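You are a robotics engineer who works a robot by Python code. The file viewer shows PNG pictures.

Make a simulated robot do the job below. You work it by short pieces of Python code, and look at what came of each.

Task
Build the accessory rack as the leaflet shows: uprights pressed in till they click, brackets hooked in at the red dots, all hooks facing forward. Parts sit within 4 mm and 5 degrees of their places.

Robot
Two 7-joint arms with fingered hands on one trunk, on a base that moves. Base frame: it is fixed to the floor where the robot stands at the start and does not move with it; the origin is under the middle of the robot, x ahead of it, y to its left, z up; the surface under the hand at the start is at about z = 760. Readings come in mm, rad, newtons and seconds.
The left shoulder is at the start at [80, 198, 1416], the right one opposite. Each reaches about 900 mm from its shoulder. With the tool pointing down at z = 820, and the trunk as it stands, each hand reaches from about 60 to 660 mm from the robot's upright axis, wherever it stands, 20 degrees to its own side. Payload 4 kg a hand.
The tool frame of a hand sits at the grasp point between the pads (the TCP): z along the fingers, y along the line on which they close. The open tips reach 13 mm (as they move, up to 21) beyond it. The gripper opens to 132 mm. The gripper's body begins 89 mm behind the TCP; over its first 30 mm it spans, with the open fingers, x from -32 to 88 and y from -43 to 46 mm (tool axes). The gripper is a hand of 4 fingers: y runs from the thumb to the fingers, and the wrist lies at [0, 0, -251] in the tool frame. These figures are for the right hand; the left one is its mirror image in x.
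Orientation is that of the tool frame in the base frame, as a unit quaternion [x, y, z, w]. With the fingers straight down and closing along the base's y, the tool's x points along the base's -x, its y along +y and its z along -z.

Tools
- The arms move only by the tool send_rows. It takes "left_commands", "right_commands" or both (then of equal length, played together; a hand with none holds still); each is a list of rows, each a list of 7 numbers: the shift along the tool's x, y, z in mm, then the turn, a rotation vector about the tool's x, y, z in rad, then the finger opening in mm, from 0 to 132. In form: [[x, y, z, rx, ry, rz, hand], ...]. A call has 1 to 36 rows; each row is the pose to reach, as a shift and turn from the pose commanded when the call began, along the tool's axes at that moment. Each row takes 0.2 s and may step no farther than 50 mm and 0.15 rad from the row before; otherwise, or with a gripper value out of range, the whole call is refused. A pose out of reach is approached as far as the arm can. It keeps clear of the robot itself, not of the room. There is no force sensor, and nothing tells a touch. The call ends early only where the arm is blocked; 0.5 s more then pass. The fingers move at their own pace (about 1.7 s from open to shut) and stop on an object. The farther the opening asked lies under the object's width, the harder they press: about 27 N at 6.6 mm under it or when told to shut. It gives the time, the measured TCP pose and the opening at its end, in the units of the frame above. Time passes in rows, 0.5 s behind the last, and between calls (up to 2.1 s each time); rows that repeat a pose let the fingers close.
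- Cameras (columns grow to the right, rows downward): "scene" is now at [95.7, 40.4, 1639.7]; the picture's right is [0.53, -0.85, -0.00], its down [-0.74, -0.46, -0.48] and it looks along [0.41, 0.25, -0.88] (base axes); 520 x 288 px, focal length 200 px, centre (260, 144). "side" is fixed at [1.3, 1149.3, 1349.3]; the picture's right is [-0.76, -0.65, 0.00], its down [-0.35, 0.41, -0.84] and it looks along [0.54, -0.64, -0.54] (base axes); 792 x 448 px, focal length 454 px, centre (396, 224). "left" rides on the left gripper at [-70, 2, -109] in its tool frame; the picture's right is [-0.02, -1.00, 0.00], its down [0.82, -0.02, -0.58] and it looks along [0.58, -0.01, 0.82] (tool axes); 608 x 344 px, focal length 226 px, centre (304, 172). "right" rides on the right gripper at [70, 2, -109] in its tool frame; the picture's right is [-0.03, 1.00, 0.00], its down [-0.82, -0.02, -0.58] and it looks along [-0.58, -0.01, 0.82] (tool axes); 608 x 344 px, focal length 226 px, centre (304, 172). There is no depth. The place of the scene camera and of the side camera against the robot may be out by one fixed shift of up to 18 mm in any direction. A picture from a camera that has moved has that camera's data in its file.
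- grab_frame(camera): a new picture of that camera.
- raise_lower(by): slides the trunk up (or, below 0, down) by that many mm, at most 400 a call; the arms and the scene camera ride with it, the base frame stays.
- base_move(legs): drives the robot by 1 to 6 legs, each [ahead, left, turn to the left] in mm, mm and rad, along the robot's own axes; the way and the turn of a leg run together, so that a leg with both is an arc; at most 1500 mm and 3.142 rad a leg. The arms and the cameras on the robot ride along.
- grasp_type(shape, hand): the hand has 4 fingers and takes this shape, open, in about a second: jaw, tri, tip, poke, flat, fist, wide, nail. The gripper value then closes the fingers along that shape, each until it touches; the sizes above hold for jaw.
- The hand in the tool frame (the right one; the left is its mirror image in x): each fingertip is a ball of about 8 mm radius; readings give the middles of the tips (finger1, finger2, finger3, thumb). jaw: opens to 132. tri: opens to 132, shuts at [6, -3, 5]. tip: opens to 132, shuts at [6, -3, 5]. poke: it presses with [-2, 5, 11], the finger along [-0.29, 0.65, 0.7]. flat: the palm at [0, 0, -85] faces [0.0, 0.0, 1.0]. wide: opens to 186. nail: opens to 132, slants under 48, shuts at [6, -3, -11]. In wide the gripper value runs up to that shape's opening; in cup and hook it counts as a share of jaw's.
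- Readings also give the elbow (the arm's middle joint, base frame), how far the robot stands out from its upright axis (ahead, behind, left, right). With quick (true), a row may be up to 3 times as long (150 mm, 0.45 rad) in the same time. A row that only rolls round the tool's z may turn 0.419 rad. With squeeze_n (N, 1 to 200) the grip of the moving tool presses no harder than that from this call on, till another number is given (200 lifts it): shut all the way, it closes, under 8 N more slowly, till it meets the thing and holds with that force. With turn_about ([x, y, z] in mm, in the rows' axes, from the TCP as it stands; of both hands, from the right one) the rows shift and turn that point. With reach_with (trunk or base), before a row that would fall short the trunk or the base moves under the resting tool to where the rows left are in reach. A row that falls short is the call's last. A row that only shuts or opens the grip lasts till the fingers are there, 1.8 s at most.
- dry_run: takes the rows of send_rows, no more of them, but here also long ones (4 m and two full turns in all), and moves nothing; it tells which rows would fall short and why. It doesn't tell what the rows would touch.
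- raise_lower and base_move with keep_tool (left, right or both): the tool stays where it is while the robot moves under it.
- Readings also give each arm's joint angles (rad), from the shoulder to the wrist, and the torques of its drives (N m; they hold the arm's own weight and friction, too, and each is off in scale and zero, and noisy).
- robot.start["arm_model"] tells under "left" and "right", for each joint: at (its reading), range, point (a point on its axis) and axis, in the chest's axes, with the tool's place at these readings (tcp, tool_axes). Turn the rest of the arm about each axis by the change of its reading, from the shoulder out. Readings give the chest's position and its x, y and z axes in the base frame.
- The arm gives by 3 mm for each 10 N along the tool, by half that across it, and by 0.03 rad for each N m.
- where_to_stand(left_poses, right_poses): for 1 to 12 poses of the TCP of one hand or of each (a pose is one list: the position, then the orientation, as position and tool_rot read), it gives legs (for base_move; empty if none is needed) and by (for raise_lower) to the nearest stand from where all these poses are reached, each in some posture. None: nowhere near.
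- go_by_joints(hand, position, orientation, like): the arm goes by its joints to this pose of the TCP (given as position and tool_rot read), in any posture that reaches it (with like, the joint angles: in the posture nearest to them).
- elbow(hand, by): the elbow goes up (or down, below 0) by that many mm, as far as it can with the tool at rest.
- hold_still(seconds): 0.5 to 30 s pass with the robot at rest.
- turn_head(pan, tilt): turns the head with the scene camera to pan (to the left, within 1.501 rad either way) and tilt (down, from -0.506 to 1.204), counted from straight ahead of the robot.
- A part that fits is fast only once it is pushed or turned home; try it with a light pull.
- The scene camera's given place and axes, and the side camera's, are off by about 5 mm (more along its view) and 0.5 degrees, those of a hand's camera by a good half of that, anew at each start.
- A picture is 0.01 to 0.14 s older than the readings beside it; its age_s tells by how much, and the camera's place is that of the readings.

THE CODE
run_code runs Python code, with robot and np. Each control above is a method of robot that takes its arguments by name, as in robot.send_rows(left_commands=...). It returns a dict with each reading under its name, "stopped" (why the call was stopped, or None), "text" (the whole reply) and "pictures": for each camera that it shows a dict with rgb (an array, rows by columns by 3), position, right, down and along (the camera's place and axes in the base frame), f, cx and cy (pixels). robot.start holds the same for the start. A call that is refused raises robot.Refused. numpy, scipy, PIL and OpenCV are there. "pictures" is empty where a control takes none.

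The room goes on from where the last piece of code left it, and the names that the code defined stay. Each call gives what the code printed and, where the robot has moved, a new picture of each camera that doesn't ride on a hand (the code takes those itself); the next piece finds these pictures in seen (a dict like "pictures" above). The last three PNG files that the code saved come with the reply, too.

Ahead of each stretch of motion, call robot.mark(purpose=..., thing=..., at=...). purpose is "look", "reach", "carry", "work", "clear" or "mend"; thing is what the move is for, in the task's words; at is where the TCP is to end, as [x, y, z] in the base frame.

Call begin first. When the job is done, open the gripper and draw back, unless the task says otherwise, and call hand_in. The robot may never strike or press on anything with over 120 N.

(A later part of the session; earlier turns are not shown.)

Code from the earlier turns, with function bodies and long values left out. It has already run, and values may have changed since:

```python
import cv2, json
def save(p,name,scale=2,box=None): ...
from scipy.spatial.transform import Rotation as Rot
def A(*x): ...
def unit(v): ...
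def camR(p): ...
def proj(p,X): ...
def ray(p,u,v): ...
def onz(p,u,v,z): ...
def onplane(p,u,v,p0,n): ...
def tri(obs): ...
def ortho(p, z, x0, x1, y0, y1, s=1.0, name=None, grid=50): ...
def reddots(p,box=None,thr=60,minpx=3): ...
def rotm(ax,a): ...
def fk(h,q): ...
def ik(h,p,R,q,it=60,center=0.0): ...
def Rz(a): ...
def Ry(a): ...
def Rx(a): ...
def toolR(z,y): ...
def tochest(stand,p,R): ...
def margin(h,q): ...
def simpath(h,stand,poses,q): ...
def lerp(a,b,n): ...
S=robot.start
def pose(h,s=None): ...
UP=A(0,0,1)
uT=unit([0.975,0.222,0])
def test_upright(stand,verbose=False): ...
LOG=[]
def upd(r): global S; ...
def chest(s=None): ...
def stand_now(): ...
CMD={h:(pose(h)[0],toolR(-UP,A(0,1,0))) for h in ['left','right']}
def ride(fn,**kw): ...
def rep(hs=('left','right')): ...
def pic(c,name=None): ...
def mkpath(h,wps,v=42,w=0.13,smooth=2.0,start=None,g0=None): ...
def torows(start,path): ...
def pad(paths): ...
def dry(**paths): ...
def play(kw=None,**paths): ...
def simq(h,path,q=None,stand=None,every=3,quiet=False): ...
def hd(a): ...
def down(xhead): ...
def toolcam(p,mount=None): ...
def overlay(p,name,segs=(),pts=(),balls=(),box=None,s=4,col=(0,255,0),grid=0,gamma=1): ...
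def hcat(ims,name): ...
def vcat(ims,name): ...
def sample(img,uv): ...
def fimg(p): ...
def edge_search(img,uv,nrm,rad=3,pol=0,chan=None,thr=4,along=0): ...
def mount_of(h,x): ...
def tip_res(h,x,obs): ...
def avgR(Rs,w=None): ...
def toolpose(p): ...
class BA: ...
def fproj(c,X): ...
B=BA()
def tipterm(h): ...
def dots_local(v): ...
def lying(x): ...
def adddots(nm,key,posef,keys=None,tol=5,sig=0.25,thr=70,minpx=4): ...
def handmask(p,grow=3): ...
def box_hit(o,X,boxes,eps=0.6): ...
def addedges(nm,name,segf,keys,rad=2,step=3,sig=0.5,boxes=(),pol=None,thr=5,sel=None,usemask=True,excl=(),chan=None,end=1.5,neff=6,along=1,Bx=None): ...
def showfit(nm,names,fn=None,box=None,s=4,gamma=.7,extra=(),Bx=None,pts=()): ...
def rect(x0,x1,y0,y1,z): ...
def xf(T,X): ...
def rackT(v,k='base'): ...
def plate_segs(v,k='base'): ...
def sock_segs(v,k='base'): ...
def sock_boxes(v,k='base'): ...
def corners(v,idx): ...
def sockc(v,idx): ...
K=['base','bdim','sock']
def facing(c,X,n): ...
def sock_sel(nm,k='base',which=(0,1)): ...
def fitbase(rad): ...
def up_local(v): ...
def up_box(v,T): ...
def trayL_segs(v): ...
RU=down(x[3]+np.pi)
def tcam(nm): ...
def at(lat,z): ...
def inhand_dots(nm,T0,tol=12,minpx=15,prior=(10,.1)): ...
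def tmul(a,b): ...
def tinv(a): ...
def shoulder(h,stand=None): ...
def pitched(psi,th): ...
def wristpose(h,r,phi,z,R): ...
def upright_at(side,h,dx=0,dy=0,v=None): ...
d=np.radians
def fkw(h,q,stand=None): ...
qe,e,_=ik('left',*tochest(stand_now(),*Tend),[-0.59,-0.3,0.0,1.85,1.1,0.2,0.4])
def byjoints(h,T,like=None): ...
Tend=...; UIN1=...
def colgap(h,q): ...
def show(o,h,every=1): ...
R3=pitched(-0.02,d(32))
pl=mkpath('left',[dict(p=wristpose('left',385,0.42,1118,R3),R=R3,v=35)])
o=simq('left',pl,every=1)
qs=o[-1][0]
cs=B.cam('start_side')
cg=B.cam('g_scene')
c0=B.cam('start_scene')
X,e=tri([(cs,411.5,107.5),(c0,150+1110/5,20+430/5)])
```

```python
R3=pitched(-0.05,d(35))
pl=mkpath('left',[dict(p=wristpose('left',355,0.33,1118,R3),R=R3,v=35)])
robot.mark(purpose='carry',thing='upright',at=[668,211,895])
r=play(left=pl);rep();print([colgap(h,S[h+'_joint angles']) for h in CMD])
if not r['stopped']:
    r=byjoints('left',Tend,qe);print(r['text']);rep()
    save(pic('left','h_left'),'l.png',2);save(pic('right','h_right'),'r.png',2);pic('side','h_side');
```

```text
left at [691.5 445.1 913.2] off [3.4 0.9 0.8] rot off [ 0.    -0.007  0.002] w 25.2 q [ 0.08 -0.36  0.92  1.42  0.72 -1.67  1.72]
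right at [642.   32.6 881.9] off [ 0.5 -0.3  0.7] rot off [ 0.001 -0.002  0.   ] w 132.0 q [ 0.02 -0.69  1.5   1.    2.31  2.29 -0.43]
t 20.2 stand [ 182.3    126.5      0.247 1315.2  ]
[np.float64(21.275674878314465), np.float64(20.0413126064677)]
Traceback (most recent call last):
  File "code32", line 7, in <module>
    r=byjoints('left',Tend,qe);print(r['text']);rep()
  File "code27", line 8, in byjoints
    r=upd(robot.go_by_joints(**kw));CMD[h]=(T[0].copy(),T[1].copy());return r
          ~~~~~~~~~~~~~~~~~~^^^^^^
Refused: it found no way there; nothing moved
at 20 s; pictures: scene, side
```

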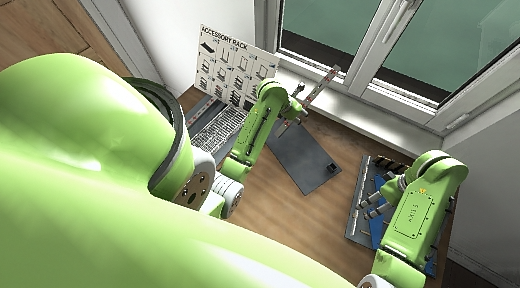

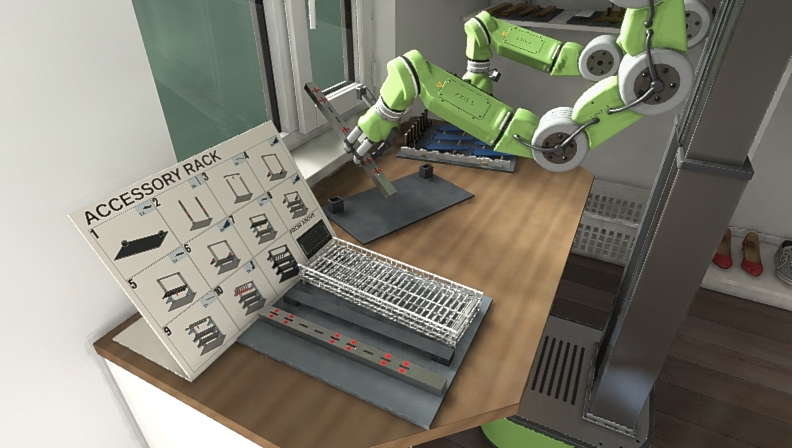

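```python
qs=A(S['left_joint angles'])
Rm=Rz(0.42)@Tend[1];wm=Tend[0]-251*Tend[1][:,2]+A(30,0,5);Tm=(wm+251*Rm[:,2],Rm)
qm,e,_=ik('left',*tochest(stand_now(),*Tm),[-0.5,-0.3,0.1,1.7,1.3,0.7,0.0]);print(Tm[0],qm.round(2),e)
for t in np.linspace(0,1,11):
    q=qs+(qm-qs)*t;p,R,pts=fkw('left',q);Tu=tmul((p,R),UIN1);print(round(t,1),p.round(0),xf(Tu,[(-8,0,-67),(-8,0,283)]).round(0).tolist(),'col',round(colgap('left',q)))
pl=mkpath('left',[dict(p=Tend[0],R=Tend[1],v=30),dict(p=Tend[0]-A(0,0,60),v=20)],start=Tm)
simq('left',pl,q=qm,every=1);
```

```text
[695.857 315.618 959.208] [-0.56 -0.35  0.16  1.78  1.42  0.62 -0.15] 0.029349842767878366
0.0 [692. 445. 917.] [[594.0, 452.0, 842.0], [880.0, 429.0, 1042.0]] col 21
0.1 [724. 386. 929.] [[643.0, 402.0, 836.0], [882.0, 352.0, 1087.0]] col 24
0.2 [745. 335. 948.] [[685.0, 353.0, 841.0], [867.0, 296.0, 1134.0]] col 30
0.3 [757. 295. 971.] [[718.0, 310.0, 854.0], [841.0, 259.0, 1178.0]] col 37
0.4 [761. 267. 994.] [[742.0, 278.0, 872.0], [809.0, 241.0, 1213.0]] col 44
0.5 [ 760.  253. 1013.] [[757.0, 258.0, 889.0], [778.0, 237.0, 1238.0]] col 52
0.6 [ 754.  251. 1024.] [[765.0, 252.0, 901.0], [750.0, 245.0, 1250.0]] col 59
0.7 [ 746.  259. 1026.] [[764.0, 257.0, 903.0], [728.0, 258.0, 1251.0]] col 65
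0.8 [ 734.  275. 1015.] [[754.0, 273.0, 893.0], [713.0, 276.0, 1240.0]] col 71
0.9 [718. 295. 993.] [[734.0, 294.0, 869.0], [704.0, 296.0, 1218.0]] col 77
1.0 [696. 316. 959.] [[701.0, 316.0, 835.0], [701.0, 316.0, 1185.0]] col 82
0 [-0.56 -0.36  0.16  1.79  1.42  0.6  -0.14] err 0.0 0.0 m 0.61 col 82
1 [-0.57 -0.38  0.15  1.81  1.43  0.52 -0.1 ] err 0.0 0.0 m 0.61 col 83
2 [-0.59 -0.4   0.14  1.83  1.44  0.4  -0.05] err 0.0 0.0 m 0.6 col 84
3 [-0.59 -0.41  0.13  1.85  1.43  0.29  0.03] err 0.0 0.0 m 0.58 col 84
4 [-0.6  -0.37  0.05  1.87  1.31  0.21  0.19] err 0.0 0.0 m 0.5 col 84
5 [-0.6  -0.29 -0.09  1.89  1.05  0.2   0.45] err 0.0 0.0 m 0.36 col 84
6 [-0.6  -0.24 -0.17  1.86  0.79  0.24  0.69] err 0.0 0.0 m 0.28 col 84
7 [-0.6  -0.22 -0.2   1.81  0.65  0.28  0.82] err 0.0 0.0 m 0.26 col 84
8 [-0.6  -0.21 -0.2   1.8   0.61  0.29  0.86] err 0.0 0.0 m 0.25 col 84
at 20 s; pictures: none, as the robot has not moved
```

```python
st0=stand_now()
for sh in (-90,-115):
    dv=Rz(st0[2])@A(0,sh,0);st=(st0[0]+dv[0],st0[1]+dv[1],st0[2],st0[3]);print(sh,A(st))
    T0=(CMD['left'][0]+dv,CMD['left'][1])
    pl=mkpath('left',[dict(p=Tend[0],R=Tend[1],v=30,w=.11),dict(p=Tend[0]-A(0,0,62),v=20)],start=T0)
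    simq('left',pl,stand=st,every=2)
    print(' U2',ik('left',*tochest(st,A(341,792,783),RU),[1.08,0.43,0.37,0.74,0.6,-1.88,1.07]))
    print(' bar',ik('left',*tochest(st,A(400,760,795),RU),[1.08,0.43,0.37,0.74,0.6,-1.88,1.07]))
    print(' left socket',ik('left',*tochest(st,*tmul(upright_at(1,0),tinv(UIN1))),[0.5,-0.1,0.1,1.2,2.1,-0.9,-0.2]))
    print(' right hand',ik('right',*tochest(st,*CMD['right']),S['right_joint angles']))
```

```text
-90 [ 204.27    39.223    0.247 1315.2  ]
0 [ 0.08 -0.39  0.91  1.45  0.72 -1.63  1.7 ] err 0.0 0.0 m 0.75 col 17
2 [ 0.07 -0.53  0.83  1.62  0.71 -1.36  1.56] err 0.0 0.0 m 0.62 col 12
4 [ 0.03 -0.64  0.7   1.75  0.74 -1.02  1.35] err 0.0 0.0 m 0.51 col 17
6 [-0.03 -0.68  0.55  1.82  0.87 -0.66  1.04] err 0.0 0.0 m 0.48 col 26
8 [-0.13 -0.58  0.25  1.91  1.33 -0.36  0.44] err 0.0 0.0 m 0.57 col 39
10 [-0.19 -0.39 -0.1   1.96  2.06 -0.31 -0.32] err 0.0 0.0 m 0.36 col 47
12 [-0.19 -0.33 -0.17  1.86  2.37 -0.38 -0.61] err 0.0 0.0 m 0.28 col 47
13 [-0.19 -0.32 -0.18  1.85  2.41 -0.39 -0.64] err 0.0 0.0 m 0.28 col 47
 U2 (array([ 1.127,  0.645,  0.233,  0.587,  0.546, -1.766,  0.969]), np.float64(0.0003188068197046108), np.float64(5.464228781358345e-07))
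 bar (array([ 1.008,  0.504,  0.362,  0.688,  0.604, -1.888,  1.146]), np.float64(0.021758776886286326), np.float64(2.451538524103422e-05))
 left socket (array([ 0.646,  0.133,  0.144,  1.054,  2.072, -1.303,  0.115]), np.float64(0.017886849688438292), np.float64(6.294856075814683e-05))
 right hand (array([-0.245, -0.619,  1.442,  1.   ,  2.292,  2.309, -0.179]), np.float64(0.0001238679979009952), np.float64(2.578134829063952e-07))
-115 [ 210.373   14.979    0.247 1315.2  ]
0 [ 0.08 -0.39  0.91  1.45  0.72 -1.63  1.7 ] err 0.0 0.0 m 0.75 col 17
2 [ 0.09 -0.53  0.83  1.62  0.73 -1.37  1.54] err 0.0 0.0 m 0.62 col 10
4 [ 0.08 -0.64  0.71  1.75  0.79 -1.04  1.31] err 0.0 0.0 m 0.52 col 10
6 [ 0.05 -0.67  0.55  1.83  0.98 -0.72  0.96] err 0.0 0.0 m 0.48 col 15
8 [-0.02 -0.6   0.28  1.89  1.46 -0.49  0.37] err 0.0 0.0 m 0.55 col 25
10 [-0.06 -0.48  0.04  1.89  1.98 -0.46 -0.17] err 0.0 0.0 m 0.5 col 30
12 [-0.06 -0.4  -0.04  1.8   2.21 -0.51 -0.39] err 0.0 0.0 m 0.42 col 30
13 [-0.06 -0.39 -0.05  1.78  2.24 -0.52 -0.42] err 0.0 0.0 m 0.41 col 30
 U2 (array([ 1.146,  0.889,  0.04 ,  0.412,  0.476, -1.603,  0.88 ]), np.float64(0.0018351778629596212), np.float64(3.2632175509537124e-06))
 bar (array([ 1.031,  0.657,  0.253,  0.575,  0.558, -1.793,  1.077]), np.float64(0.0004174129092898829), np.float64(6.750904364938892e-07))
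 left socket (array([ 0.695,  0.198,  0.126,  0.987,  2.088, -1.365,  0.122]), np.float64(9.650472588435066e-05), np.float64(3.236279427350087e-07))
 right hand (array([-0.312, -0.58 ,  1.422,  0.984,  2.289,  2.314, -0.116]), np.float64(0.0008690269051865628), np.float64(2.630700404880827e-06))
at 20 s; pictures: none, as the robot has not moved
```

```python
robot.mark(purpose='carry',thing='upright',at=[668,211,895])
r=ride(robot.base_move,legs=[[0,-95,0]],keep_tool='right');rep()
Tend=tmul(upright_at(-1,31+22),tinv(UIN1))
pl=mkpath('left',[dict(p=Tend[0]+A(0,25,10),R=Rot.from_rotvec(0.85*Rot.from_matrix(Tend[1]@CMD['left'][1].T).as_rotvec()).as_matrix()@CMD['left'][1],v=30,w=.11),dict(p=Tend[0],R=Tend[1],v=18,w=.08)])
for p,R,g in pl[::2]: print(p.round(0),xf(tmul((p,R),UIN1),[(-8,0,-67),(-8,0,283)]).round(0).tolist())
dr=dry(left=pl+[(Tend[0]-A(0,0,30),Tend[1],0),(Tend[0]-A(0,0,62),Tend[1],0)])
if 'every row is in reach' in dr['text'] and not r['stopped']:
    r=play(left=pl);rep()
    save(pic('left','h_left'),'l.png',2);save(pic('right','h_right'),'r.png',2);pic('side','h_side');
```

```text
left at [713.6 351.3 913.5] off [ 2.7 -0.2  1.9] rot off [ 0.001 -0.009 -0.   ] w 25.2 q [ 0.08 -0.37  0.92  1.42  0.72 -1.66  1.72]
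right at [641.7  32.8 881.4] off [ 0.2 -0.1  0.2] rot off [ 0.002  0.001 -0.002] w 132.0 q [-0.25 -0.61  1.43  1.01  2.28  2.33 -0.18]
t 22.9 stand [ 204.6     34.6      0.245 1314.4  ]
[710. 348. 913.] [[612.0, 355.0, 836.0], [895.0, 332.0, 1040.0]]
[700. 323. 923.] [[618.0, 330.0, 830.0], [860.0, 307.0, 1081.0]]
[689. 294. 934.] [[628.0, 300.0, 826.0], [814.0, 279.0, 1122.0]]
[678. 265. 945.] [[641.0, 269.0, 827.0], [762.0, 254.0, 1155.0]]
[669. 237. 953.] [[655.0, 238.0, 830.0], [709.0, 230.0, 1176.0]]
[667. 214. 947.] [[670.0, 213.0, 823.0], [677.0, 212.0, 1173.0]]
dry 14 rows: every row is in reach
left fingertips at the last pose, as now bent (base frame): [[676.0, 227.0, 903.0], [678.0, 227.0, 867.0], [671.0, 194.0, 868.0], [671.0, 194.0, 904.0]]
left at [668.4 213.1 946.8] off [1.  2.1 0.6] rot off [-0.001 -0.008  0.001] w 25.1 q [-0.16 -0.45  0.02  1.95  1.92 -0.34 -0.16]
right at [642.6  30.2 882.5] off [ 1.1 -2.7  1.3] rot off [ 0.002  0.001 -0.002] w 132.0 q [-0.25 -0.6   1.43  1.01  2.28  2.33 -0.18]
t 26.3 stand [ 205.2     33.7      0.245 1314.2  ]
at 26 s; pictures: scene, side, l.png, r.png
```

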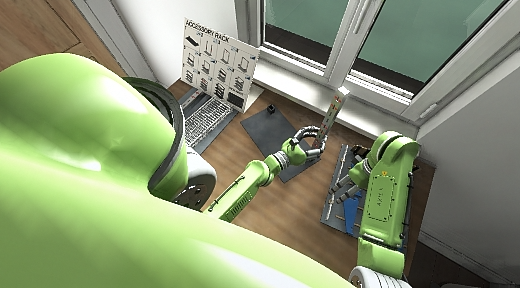

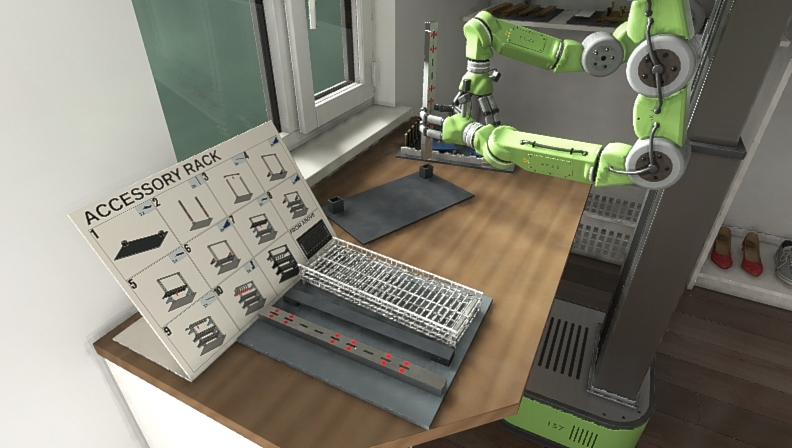

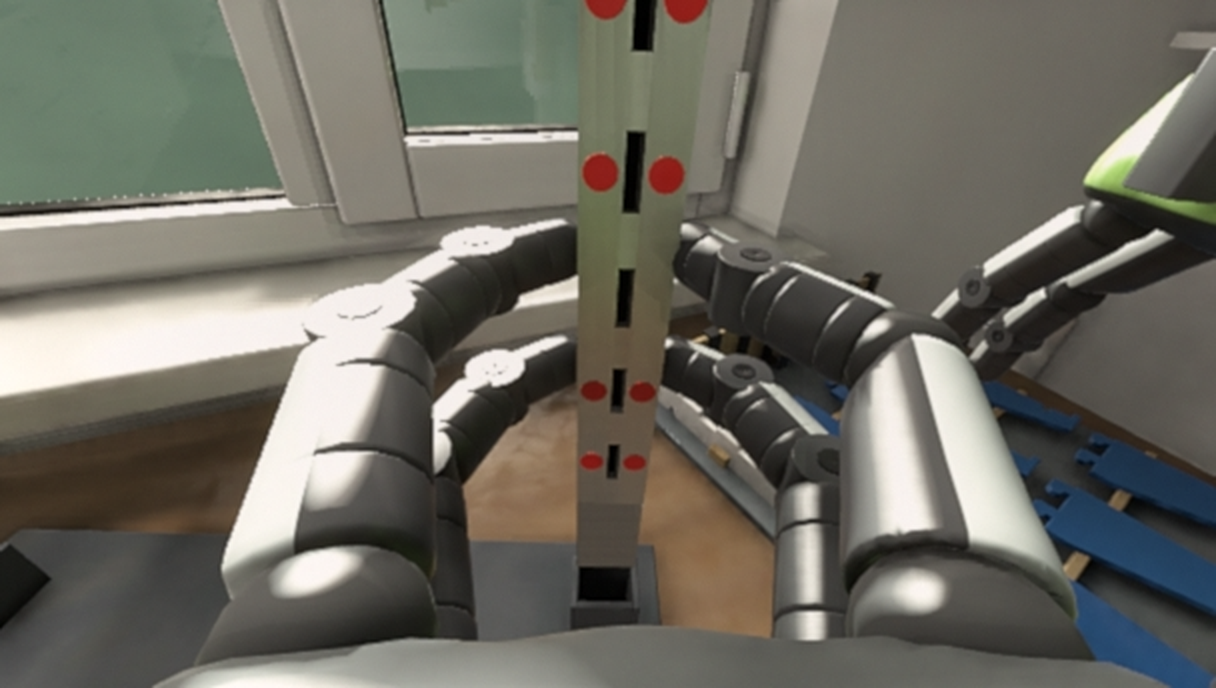

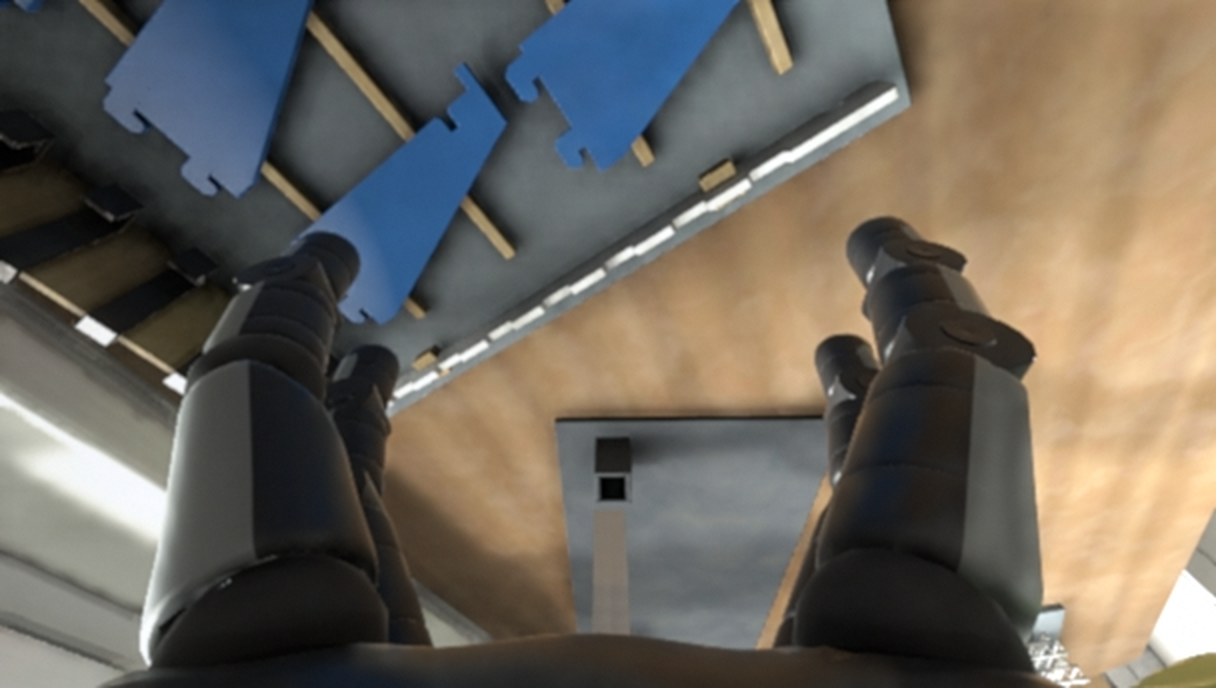

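```python
REF={}
def newpose(k,T,sp=10,sr=.1):
    REF[k]=T;B.add(k,np.zeros(6),[sp]*3+[sr]*3)
def gp(v,k): x=v[k];return REF[k][0]+x[:3],Rot.from_rotvec(x[3:]).as_matrix()@REF[k][1]
def rel(Ta,Tb):
    t,R=tmul(tinv(Ta),Tb);return t.round(2),Rot.from_matrix(R).as_rotvec().round(4)
UIN1=inhand_dots('h_left',UIN1)
B.usepic('h_left');newpose('Uh',tmul(B.tool('h_left'),UIN1))
B.v['udim'][1]=16
def fit_up_sock(tag,key,which,cams=('left','right','side'),its=(3,1.5)):
    for rad in its:
        bx=sock_boxes(B.v)+[up_box(B.v,gp(B.v,key))]
        for c in cams:
            nm=f'{tag}_{c}'
            adddots(nm,key,lambda v:gp(v,key),tol=3,minpx=3 if c=='side' else 12,thr=45 if c=='side' else 70,sig=.4 if c=='side' else .2)
            sel={'left':[0,1,2],'right':[0,4,6],'side':[0,3,5,9]}[c]
            addedges(nm,key,lambda v:xf(gp(v,key),up_local(v)),[key,'udim'],rad=rad,boxes=bx,sel=sel,sig=.4,thr=3,usemask=(c=='right'),step=3,excl=[(280,100,350,200)] if c=='left' else [(400,100,470,145)] if c=='side' else [])
            addedges(nm,'sock',sock_segs,K,rad=rad,step=2,boxes=bx,sig=.5 if c!='side' else .8,thr=4,sel=sock_sel(nm,which=which),usemask=False,excl=[(0,312,608,344)] if c!='side' else [])
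            if c!='side': addedges(nm,'plate',plate_segs,K,rad=rad,boxes=bx,sel=[2] if c=='right' else [2,3],sig=.5,thr=4)
        B.solve(verbose=False)
B.terms=[t for t in B.terms if not t[0].startswith('trayL')]
fit_up_sock('h','Uh',(0,))
B.pr(*K,'m_left','m_right','m_side','udim','Uh','d_h_left','d_h_right')
print('upright bottom centre in socket frame',rel(tmul(rackT(B.v),(A(0,-B.v['sock'][0],B.v['sock'][4]),np.eye(3))),tmul(gp(B.v,'Uh'),(A(-B.v['udim'][1]/2,0,-B.v['udim'][2]),Rz(np.pi)))))
hcat([showfit('h_left',['Uh','sock','plate'],box=(275,245,340,325),s=10),showfit('h_right',['Uh','sock','plate'],box=(275,205,340,285),s=10)],'o1.png')
showfit('h_side',['Uh','sock'],'o2.png',box=(400,10,470,190),s=6);
```

```text
h_left 5 dots rms 0.08 t [57.09  0.33 -2.85] rot [ 0.002 -0.003 -0.004] sd [0.17  0.088 0.16  0.011 0.006 0.001]
base [702.2588 355.9469 769.0516  -0.1942] +- [0.615  0.5803 0.7377 0.0018]
bdim [168.      38.8159 179.2973   4.    ] +- [20.      0.2393  0.4723  1.    ]
sock [149.588   11.6504  15.633    3.4484  30.9491] +- [0.3745 0.0884 0.1022 0.1025 0.2567]
m_left [ 3.7842  2.3234  1.8166 -0.001  -0.0021  0.0044] +- [0.4736 0.4176 0.621  0.002  0.0019 0.0017]
m_right [-2.2231  0.9788  1.6908 -0.002   0.004   0.0007] +- [0.4734 0.4148 0.7001 0.0021 0.002  0.0017]
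m_side [-9.9328 -2.5645 -0.9611 -0.0044 -0.0004  0.0003] +- [1.6969 1.2793 2.4622 0.002  0.0017 0.0015]
udim [ 12.5619  17.9616  66.6105 282.9177] +- [0.0633 0.2405 0.3034 0.9298]
Uh [-0.6436  0.2773  0.5598  0.0011  0.001  -0.0038] +- [0.4514 0.4406 0.5854 0.0024 0.0026 0.0105]
d_h_left [-0.1517  0.1229  0.1153  0.0005 -0.0005  0.0005] +- [0.532  0.4715 0.5487 0.0015 0.0015 0.0015]
d_h_right [-0.2608  0.2422 -0.0437 -0.0001  0.0005  0.0011] +- [0.4006 0.5187 0.482  0.0016 0.0016 0.0014]
upright bottom centre in socket frame (array([ 2.66,  0.75, 24.15]), array([-0.004, -0.008, -0.004]))
at 26 s; pictures: o1.png, o2.png
```

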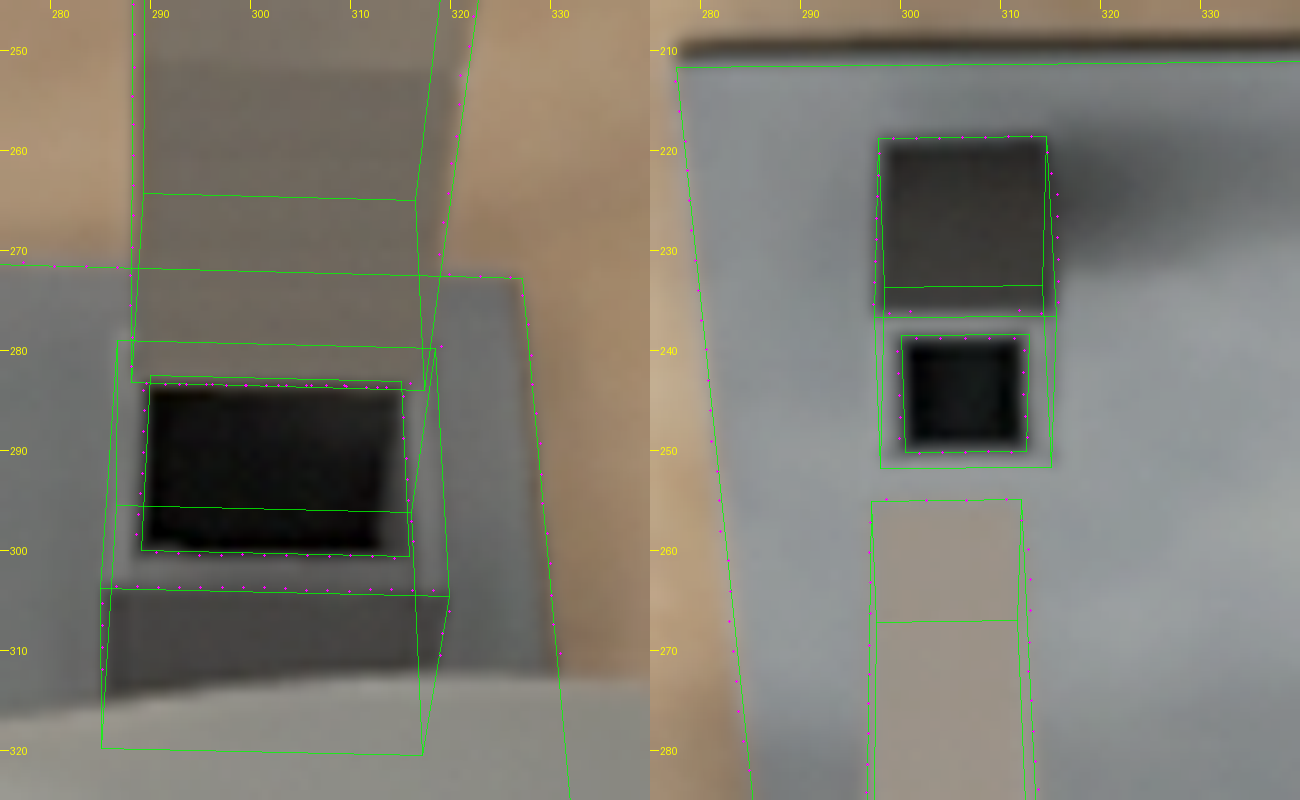

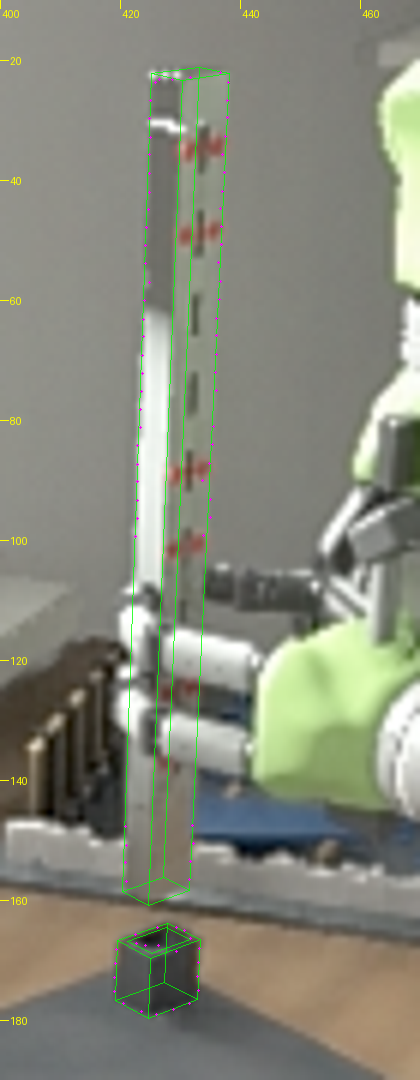

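```python
def fimg(p):
    if '_g' not in p:
        a=(np.asarray(p['rgb']).astype(np.float32)/255)**2.2
        p['_g']=cv2.GaussianBlur(a,(0,0),0.6)
    return p['_g']
def edge_search(img,uv,nrm,rad=3,pol=0,chan=None,thr=4,along=0):
    ts=np.arange(-rad-1.5,rad+1.51,.25)
    pts=uv[:,None,:]+ts[None,:,None]*nrm[:,None,:]
    if along:
        tg=np.c_[-nrm[:,1],nrm[:,0]];pr=np.mean([sample(img,pts+k*tg[:,None,:]) for k in np.arange(-along,along+.1,1)],0)
    else: pr=sample(img,pts)
    mean=pr.mean((1,2),keepdims=True)+1e-4;pr=pr*(255/2.2*mean**(1/2.2-1))   # linear light, scaled to grey levels
    if chan is not None: pr=(pr@np.array(chan,float))[...,None]
    g=pr[:,4:]-pr[:,:-4];tt=ts[2:-2]
    mag=np.linalg.norm(g,axis=2)/np.sqrt(g.shape[2])
    if pol: mag=np.clip(pol*g.mean(2),0,None)
    out=np.full(len(uv),np.nan);st=np.zeros(len(uv))
    for i in range(len(uv)):
        j=np.argmax(mag[i,4:-4])+4
        if mag[i,j]<thr or j<=4 or j>=len(tt)-5: continue
        sl=slice(j-4,j+5);w=np.clip(mag[i,sl]-0.6*mag[i,j],0,None)
        out[i]=(w*tt[sl]).sum()/w.sum();st[i]=mag[i,j]
    return out,st
def sockT(side,v=None): v=v or B.v;return tmul(rackT(v),(A(0,side*v['sock'][0],v['sock'][4]),np.eye(3)))
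def botT(key,v=None): v=v or B.v;return tmul(gp(v,key),(A(-v['udim'][1]/2,0,-v['udim'][2]),Rz(np.pi)))
def corrected(h,Tmeas,Twant): return tmul(tmul(Twant,tinv(Tmeas)),CMD[h])
def sh(T,*d): return tmul(T,(A(*d),np.eye(3)))
Tn=corrected('left',botT('Uh'),sh(sockT(-1),0,0,3.5))
play(left=mkpath('left',[dict(p=Tn[0]+A(0,0,6),R=Tn[1],v=8),dict(p=Tn[0],v=5)],smooth=1));rep(['left'])
for c in('left','right','side'): pic(c,'i_'+c)
B.usepic('i_left');newpose('Ui',tmul(B.tool('i_left'),UIN1))
hcat([overlay(B.cam('i_left'),None,box=(275,245,340,325),s=10,gamma=.6),overlay(B.cam('i_right'),None,box=(275,205,340,285),s=10,gamma=.6)],'o2.png')
fit_up_sock('i','Ui',(0,),its=(2,1.5))
B.pr('sock','udim');print(rel(sockT(-1),botT('Ui')))
hcat([showfit('i_left',['Ui','sock','plate'],box=(275,245,340,325),s=10),showfit('i_right',['Ui','sock','plate'],box=(275,205,340,285),s=10)],'o1.png');
```

```text
left at [670.1 212.5 926.5] off [4.5 2.4 0.9] rot off [ 0.002 -0.006  0.004] w 25.1 q [-0.17 -0.41 -0.05  1.92  2.1  -0.33 -0.36]
t 27.4 stand [ 205.2     33.7      0.245 1314.2  ]
sock [149.595   11.7707  15.6472   3.4647  31.1965] +- [0.3665 0.0801 0.0839 0.0923 0.2152]
udim [ 12.5111  18.0466  66.4172 282.7591] +- [0.0529 0.1787 0.2856 0.7958]
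(array([0.22, 1.38, 3.67]), array([ 0.003, -0.001,  0.003]))
at 27 s; pictures: scene, side, o2.png, o1.png
```

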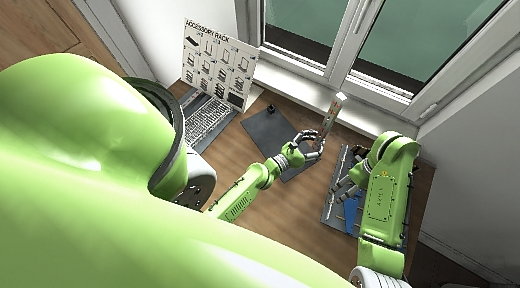

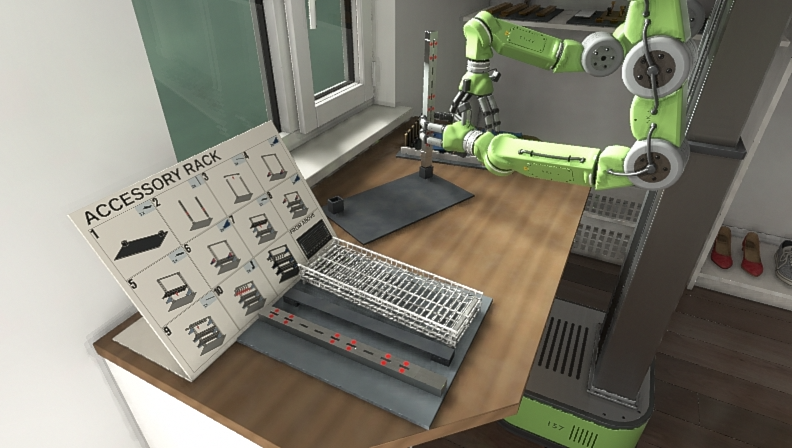

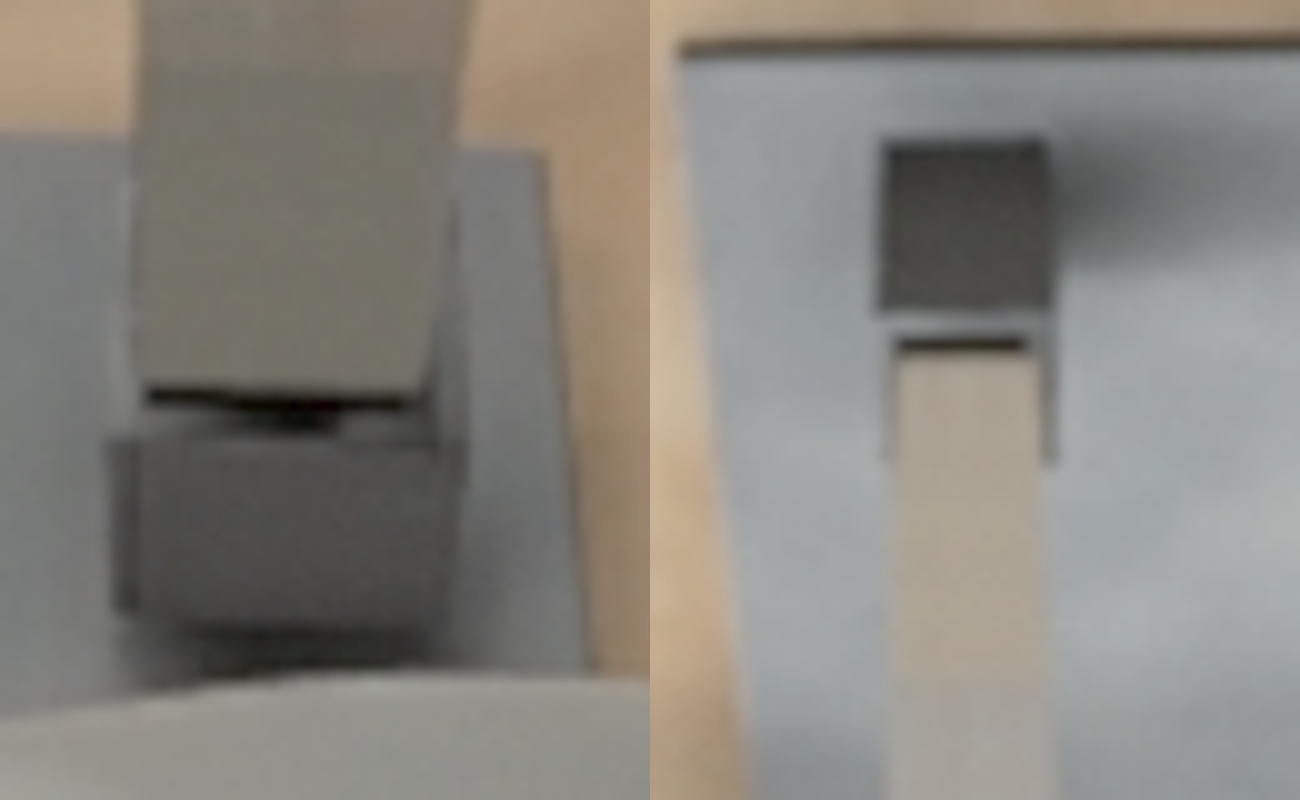

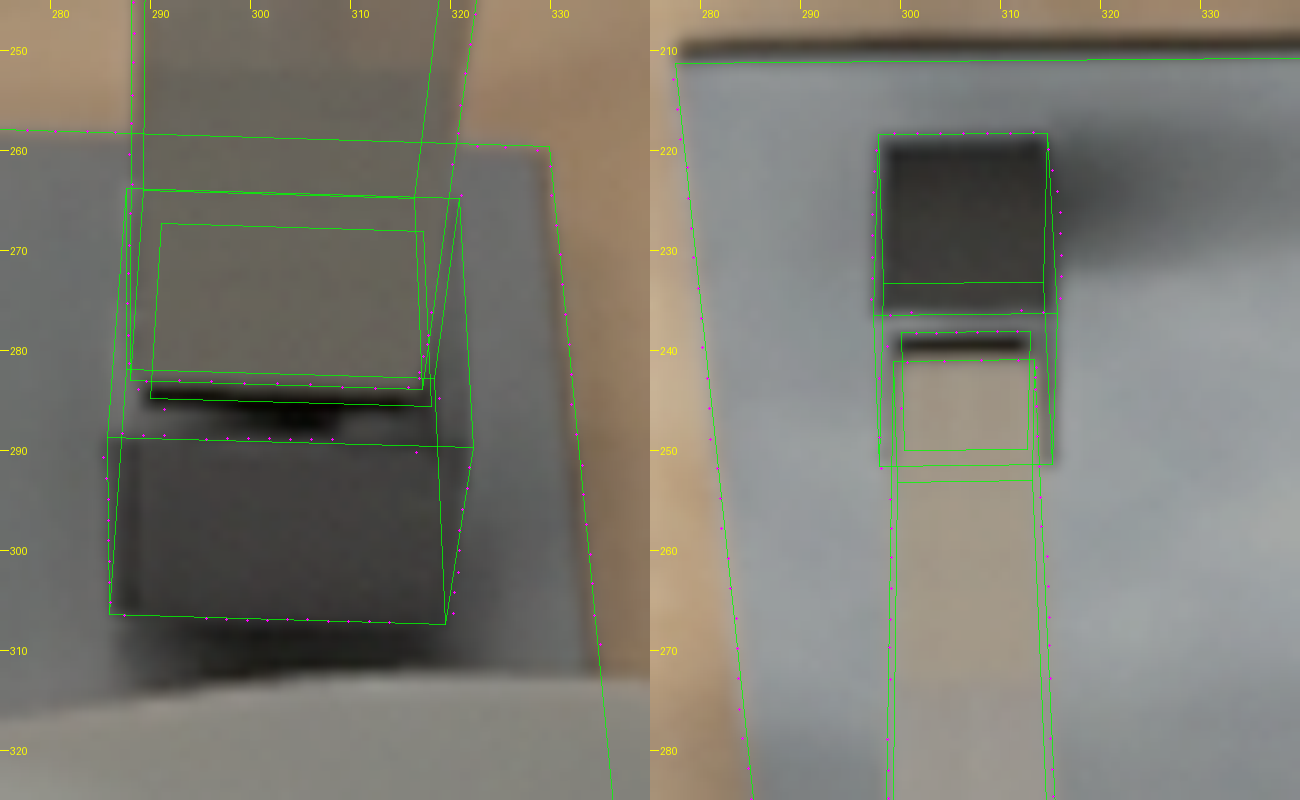

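```python
RR=rackT(B.v)[1];uR,vR=RR[:,0],RR[:,1]
p,R=CMD['left'];p1=p-0.2*uR-1.2*vR
play(left=[(p1-A(0,0,1),R,0),(p1-A(0,0,2),R,0),(p1-A(0,0,4.5),R,0),(p1-A(0,0,7),R,0)]);rep(['left']);print(S['left_joint torques'],LOG[-2]['left_joint torques'])
def look_up(tag,which,side,cams=('left','right','side'),box=(275,245,340,325),rbox=(275,205,340,285)):
    for c in cams: pic(c,tag+'_'+c)
    T=inhand_dots(tag+'_left',UIN1)
    B.usepic(tag+'_left');newpose('U'+tag,tmul(B.tool(tag+'_left'),T))
    fit_up_sock(tag,'U'+tag,which,cams,its=(2,1.5));print(rel(sockT(side),botT('U'+tag)))
    hcat([overlay(B.cam(tag+'_left'),None,box=box,s=10,gamma=.6)]+([overlay(B.cam(tag+'_right'),None,box=rbox,s=10,gamma=.6)] if 'right' in cams else []),'o1.png')
    return T
T=look_up('j',(0,),-1)
```

```text
left at [668.6 209.6 920.5] off [3.5 0.6 1.9] rot off [ 0.    -0.008  0.003] w 25.1 q [-0.18 -0.4  -0.07  1.9   2.17 -0.34 -0.43]
t 28.4 stand [ 205.2     33.7      0.245 1314.2  ]
[0.09, 2.99, 6.99, 8.95, 0.51, -0.61, -0.09] [-0.13, 3.14, 7.01, 8.89, 0.58, -0.45, -0.16]
j_left 6 dots rms 0.1 t [56.7   0.44 -3.42] rot [0.004 0.003 0.001] sd [0.147 0.074 0.129 0.01  0.005 0.001]
(array([ 0.48,  0.01, -2.82]), array([0.004, 0.001, 0.006]))
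at 28 s; pictures: scene, side, o1.png
```

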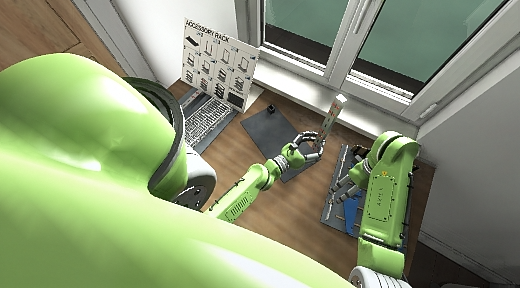

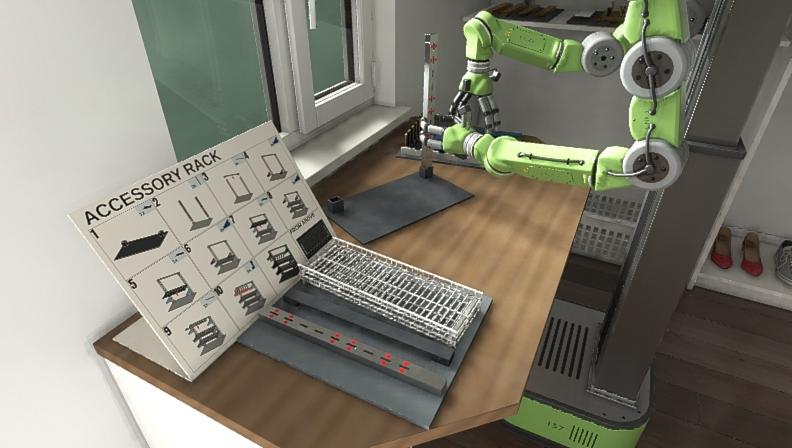

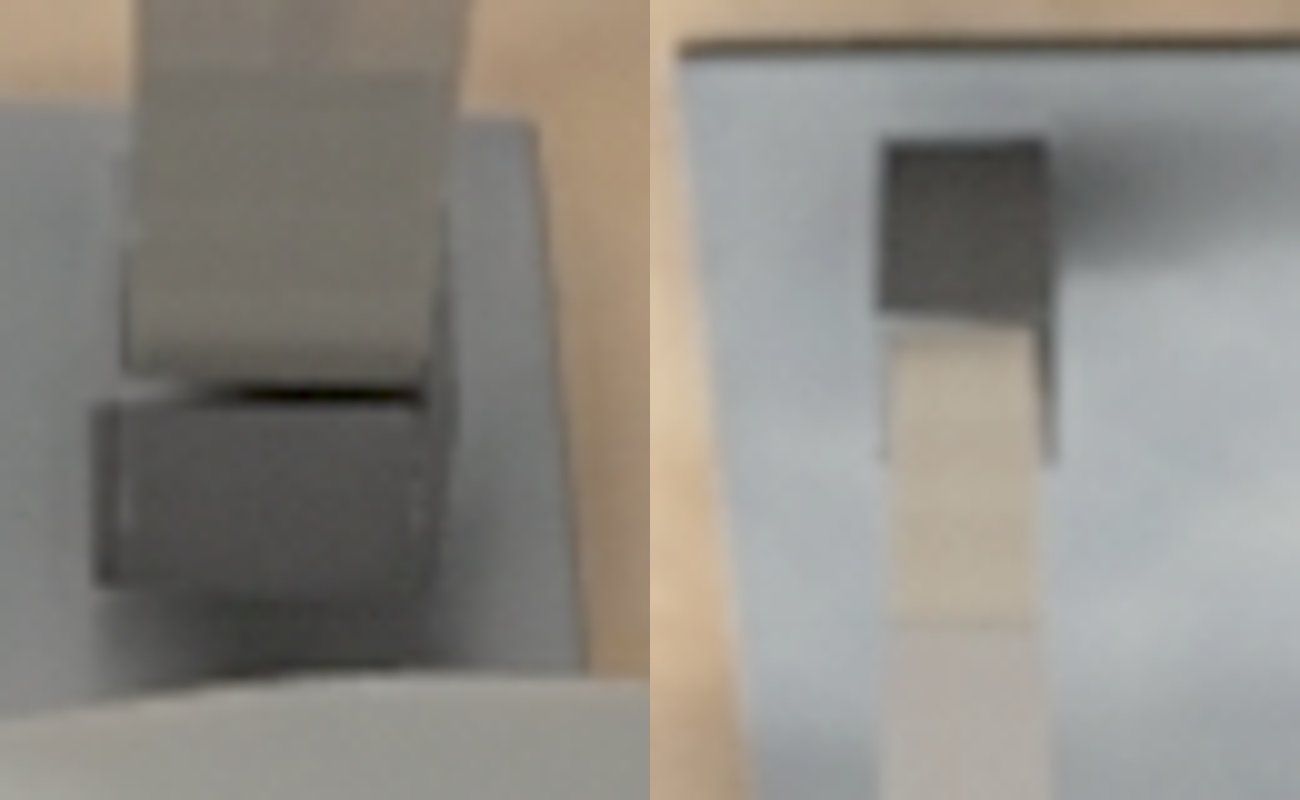

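```python
def force(h,ref,s=None):
    s=s or S;q=A(s[h+'_joint angles']);p,R,pts,ax=fk(h,q);J=np.cross(ax,p-pts)/1000
    dt=A(s[h+'_joint torques'])-A(ref[h+'_joint torques']);w=1/A(.6,.6,.5,.4,.25,.25,.15)
    F=-np.linalg.solve((J*w[:,None]).T@(J*w[:,None])+np.eye(3)/400,(J*w[:,None]).T@(dt*w));return (Rz(stand_now()[2])@F).round(1)
REFS=LOG[-1]
robot.mark(purpose='work',thing='upright',at=[668,210,892])
p,R=CMD['left'];p0=p.copy()
play(left=mkpath('left',[dict(p=p-A(0,0,23),v=6)],smooth=1));rep(['left']);print(S['left_joint torques'],'force on hand',force('left',REFS))
T=look_up('k',(0,),-1,box=(270,225,340,305))
```

```text
left at [668.2 210.  897. ] off [3.1 1.  1.4] rot off [ 0.002 -0.009  0.004] w 25.1 q [-0.18 -0.36 -0.11  1.84  2.36 -0.38 -0.61]
t 29.7 stand [ 205.3     33.7      0.245 1314.2  ]
[-0.17, 2.89, 6.78, 8.82, 0.4, -0.74, -0.04] force on hand [0.1 0.8 0.3]
k_left 4 dots rms 0.07 t [56.97  0.59 -2.69] rot [ 0.007 -0.003  0.003] sd [0.177 0.101 0.178 0.012 0.006 0.001]
(array([  0.73,   0.08, -25.87]), array([ 0.007, -0.007, -0.006]))
at 30 s; pictures: scene, side, o1.png
```

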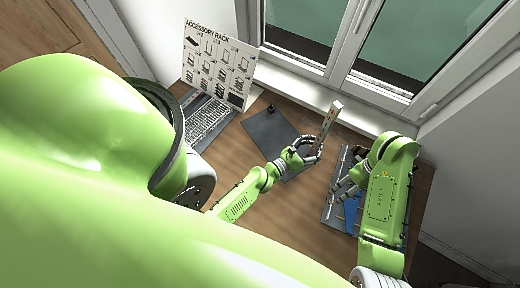

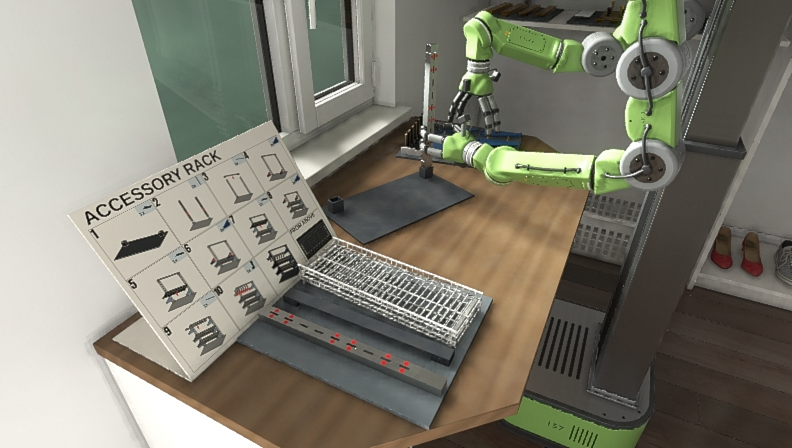

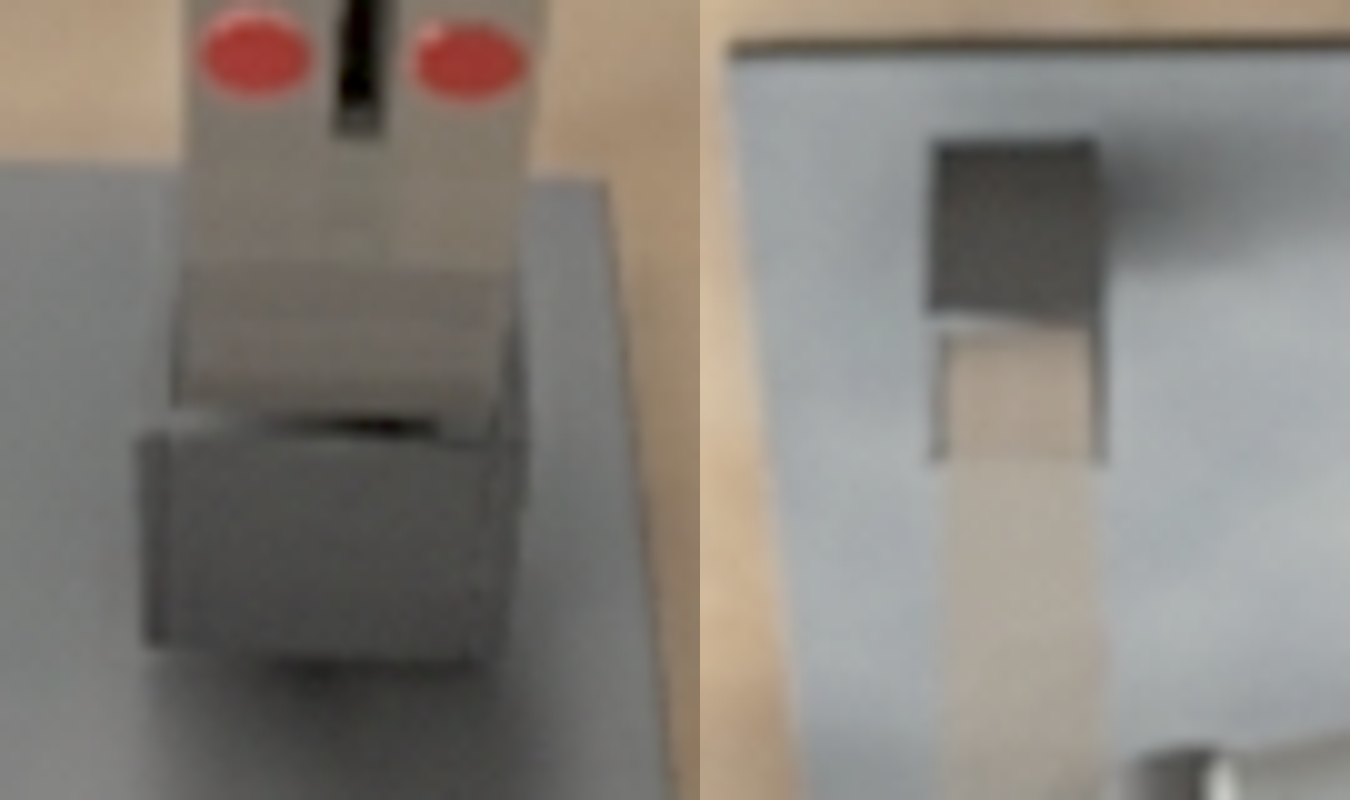

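```python
REFS=LOG[-1];z0=S['left_position'][2]
for dz in (4,3,2):
    p,R=CMD['left'];play(left=[(p-A(0,0,dz/2),R,0),(p-A(0,0,dz),R,0)])
    F=force('left',REFS);print('cmd z',CMD['left'][0][2].round(1),'z',S['left_position'][2],'F',F,S['left_joint torques'])
    if F[2]>18: break
T=look_up('l',(0,),-1,box=(270,225,340,305))
```

```text
cmd z 891.6 z 893.2 F [-0.5 -0.   0.5] [0.11, 3.18, 6.47, 8.5, 0.52, -0.81, -0.14]
cmd z 888.6 z 892.4 F [ 0.6 -0.8  4.2] [0.45, 1.03, 4.52, 6.36, 0.29, -0.25, -0.15]
cmd z 886.6 z 891.2 F [-2.8  2.2  7.7] [-1.01, 1.0, 3.41, 4.91, 0.03, -0.07, -0.17]
l_left 5 dots rms 0.04 t [56.56  0.44 -3.43] rot [-0.     0.003 -0.001] sd [0.145 0.074 0.138 0.011 0.005 0.001]
(array([  0.4 ,   0.19, -31.35]), array([ 0.001, -0.002,  0.006]))
at 32 s; pictures: scene, side, o1.png
```

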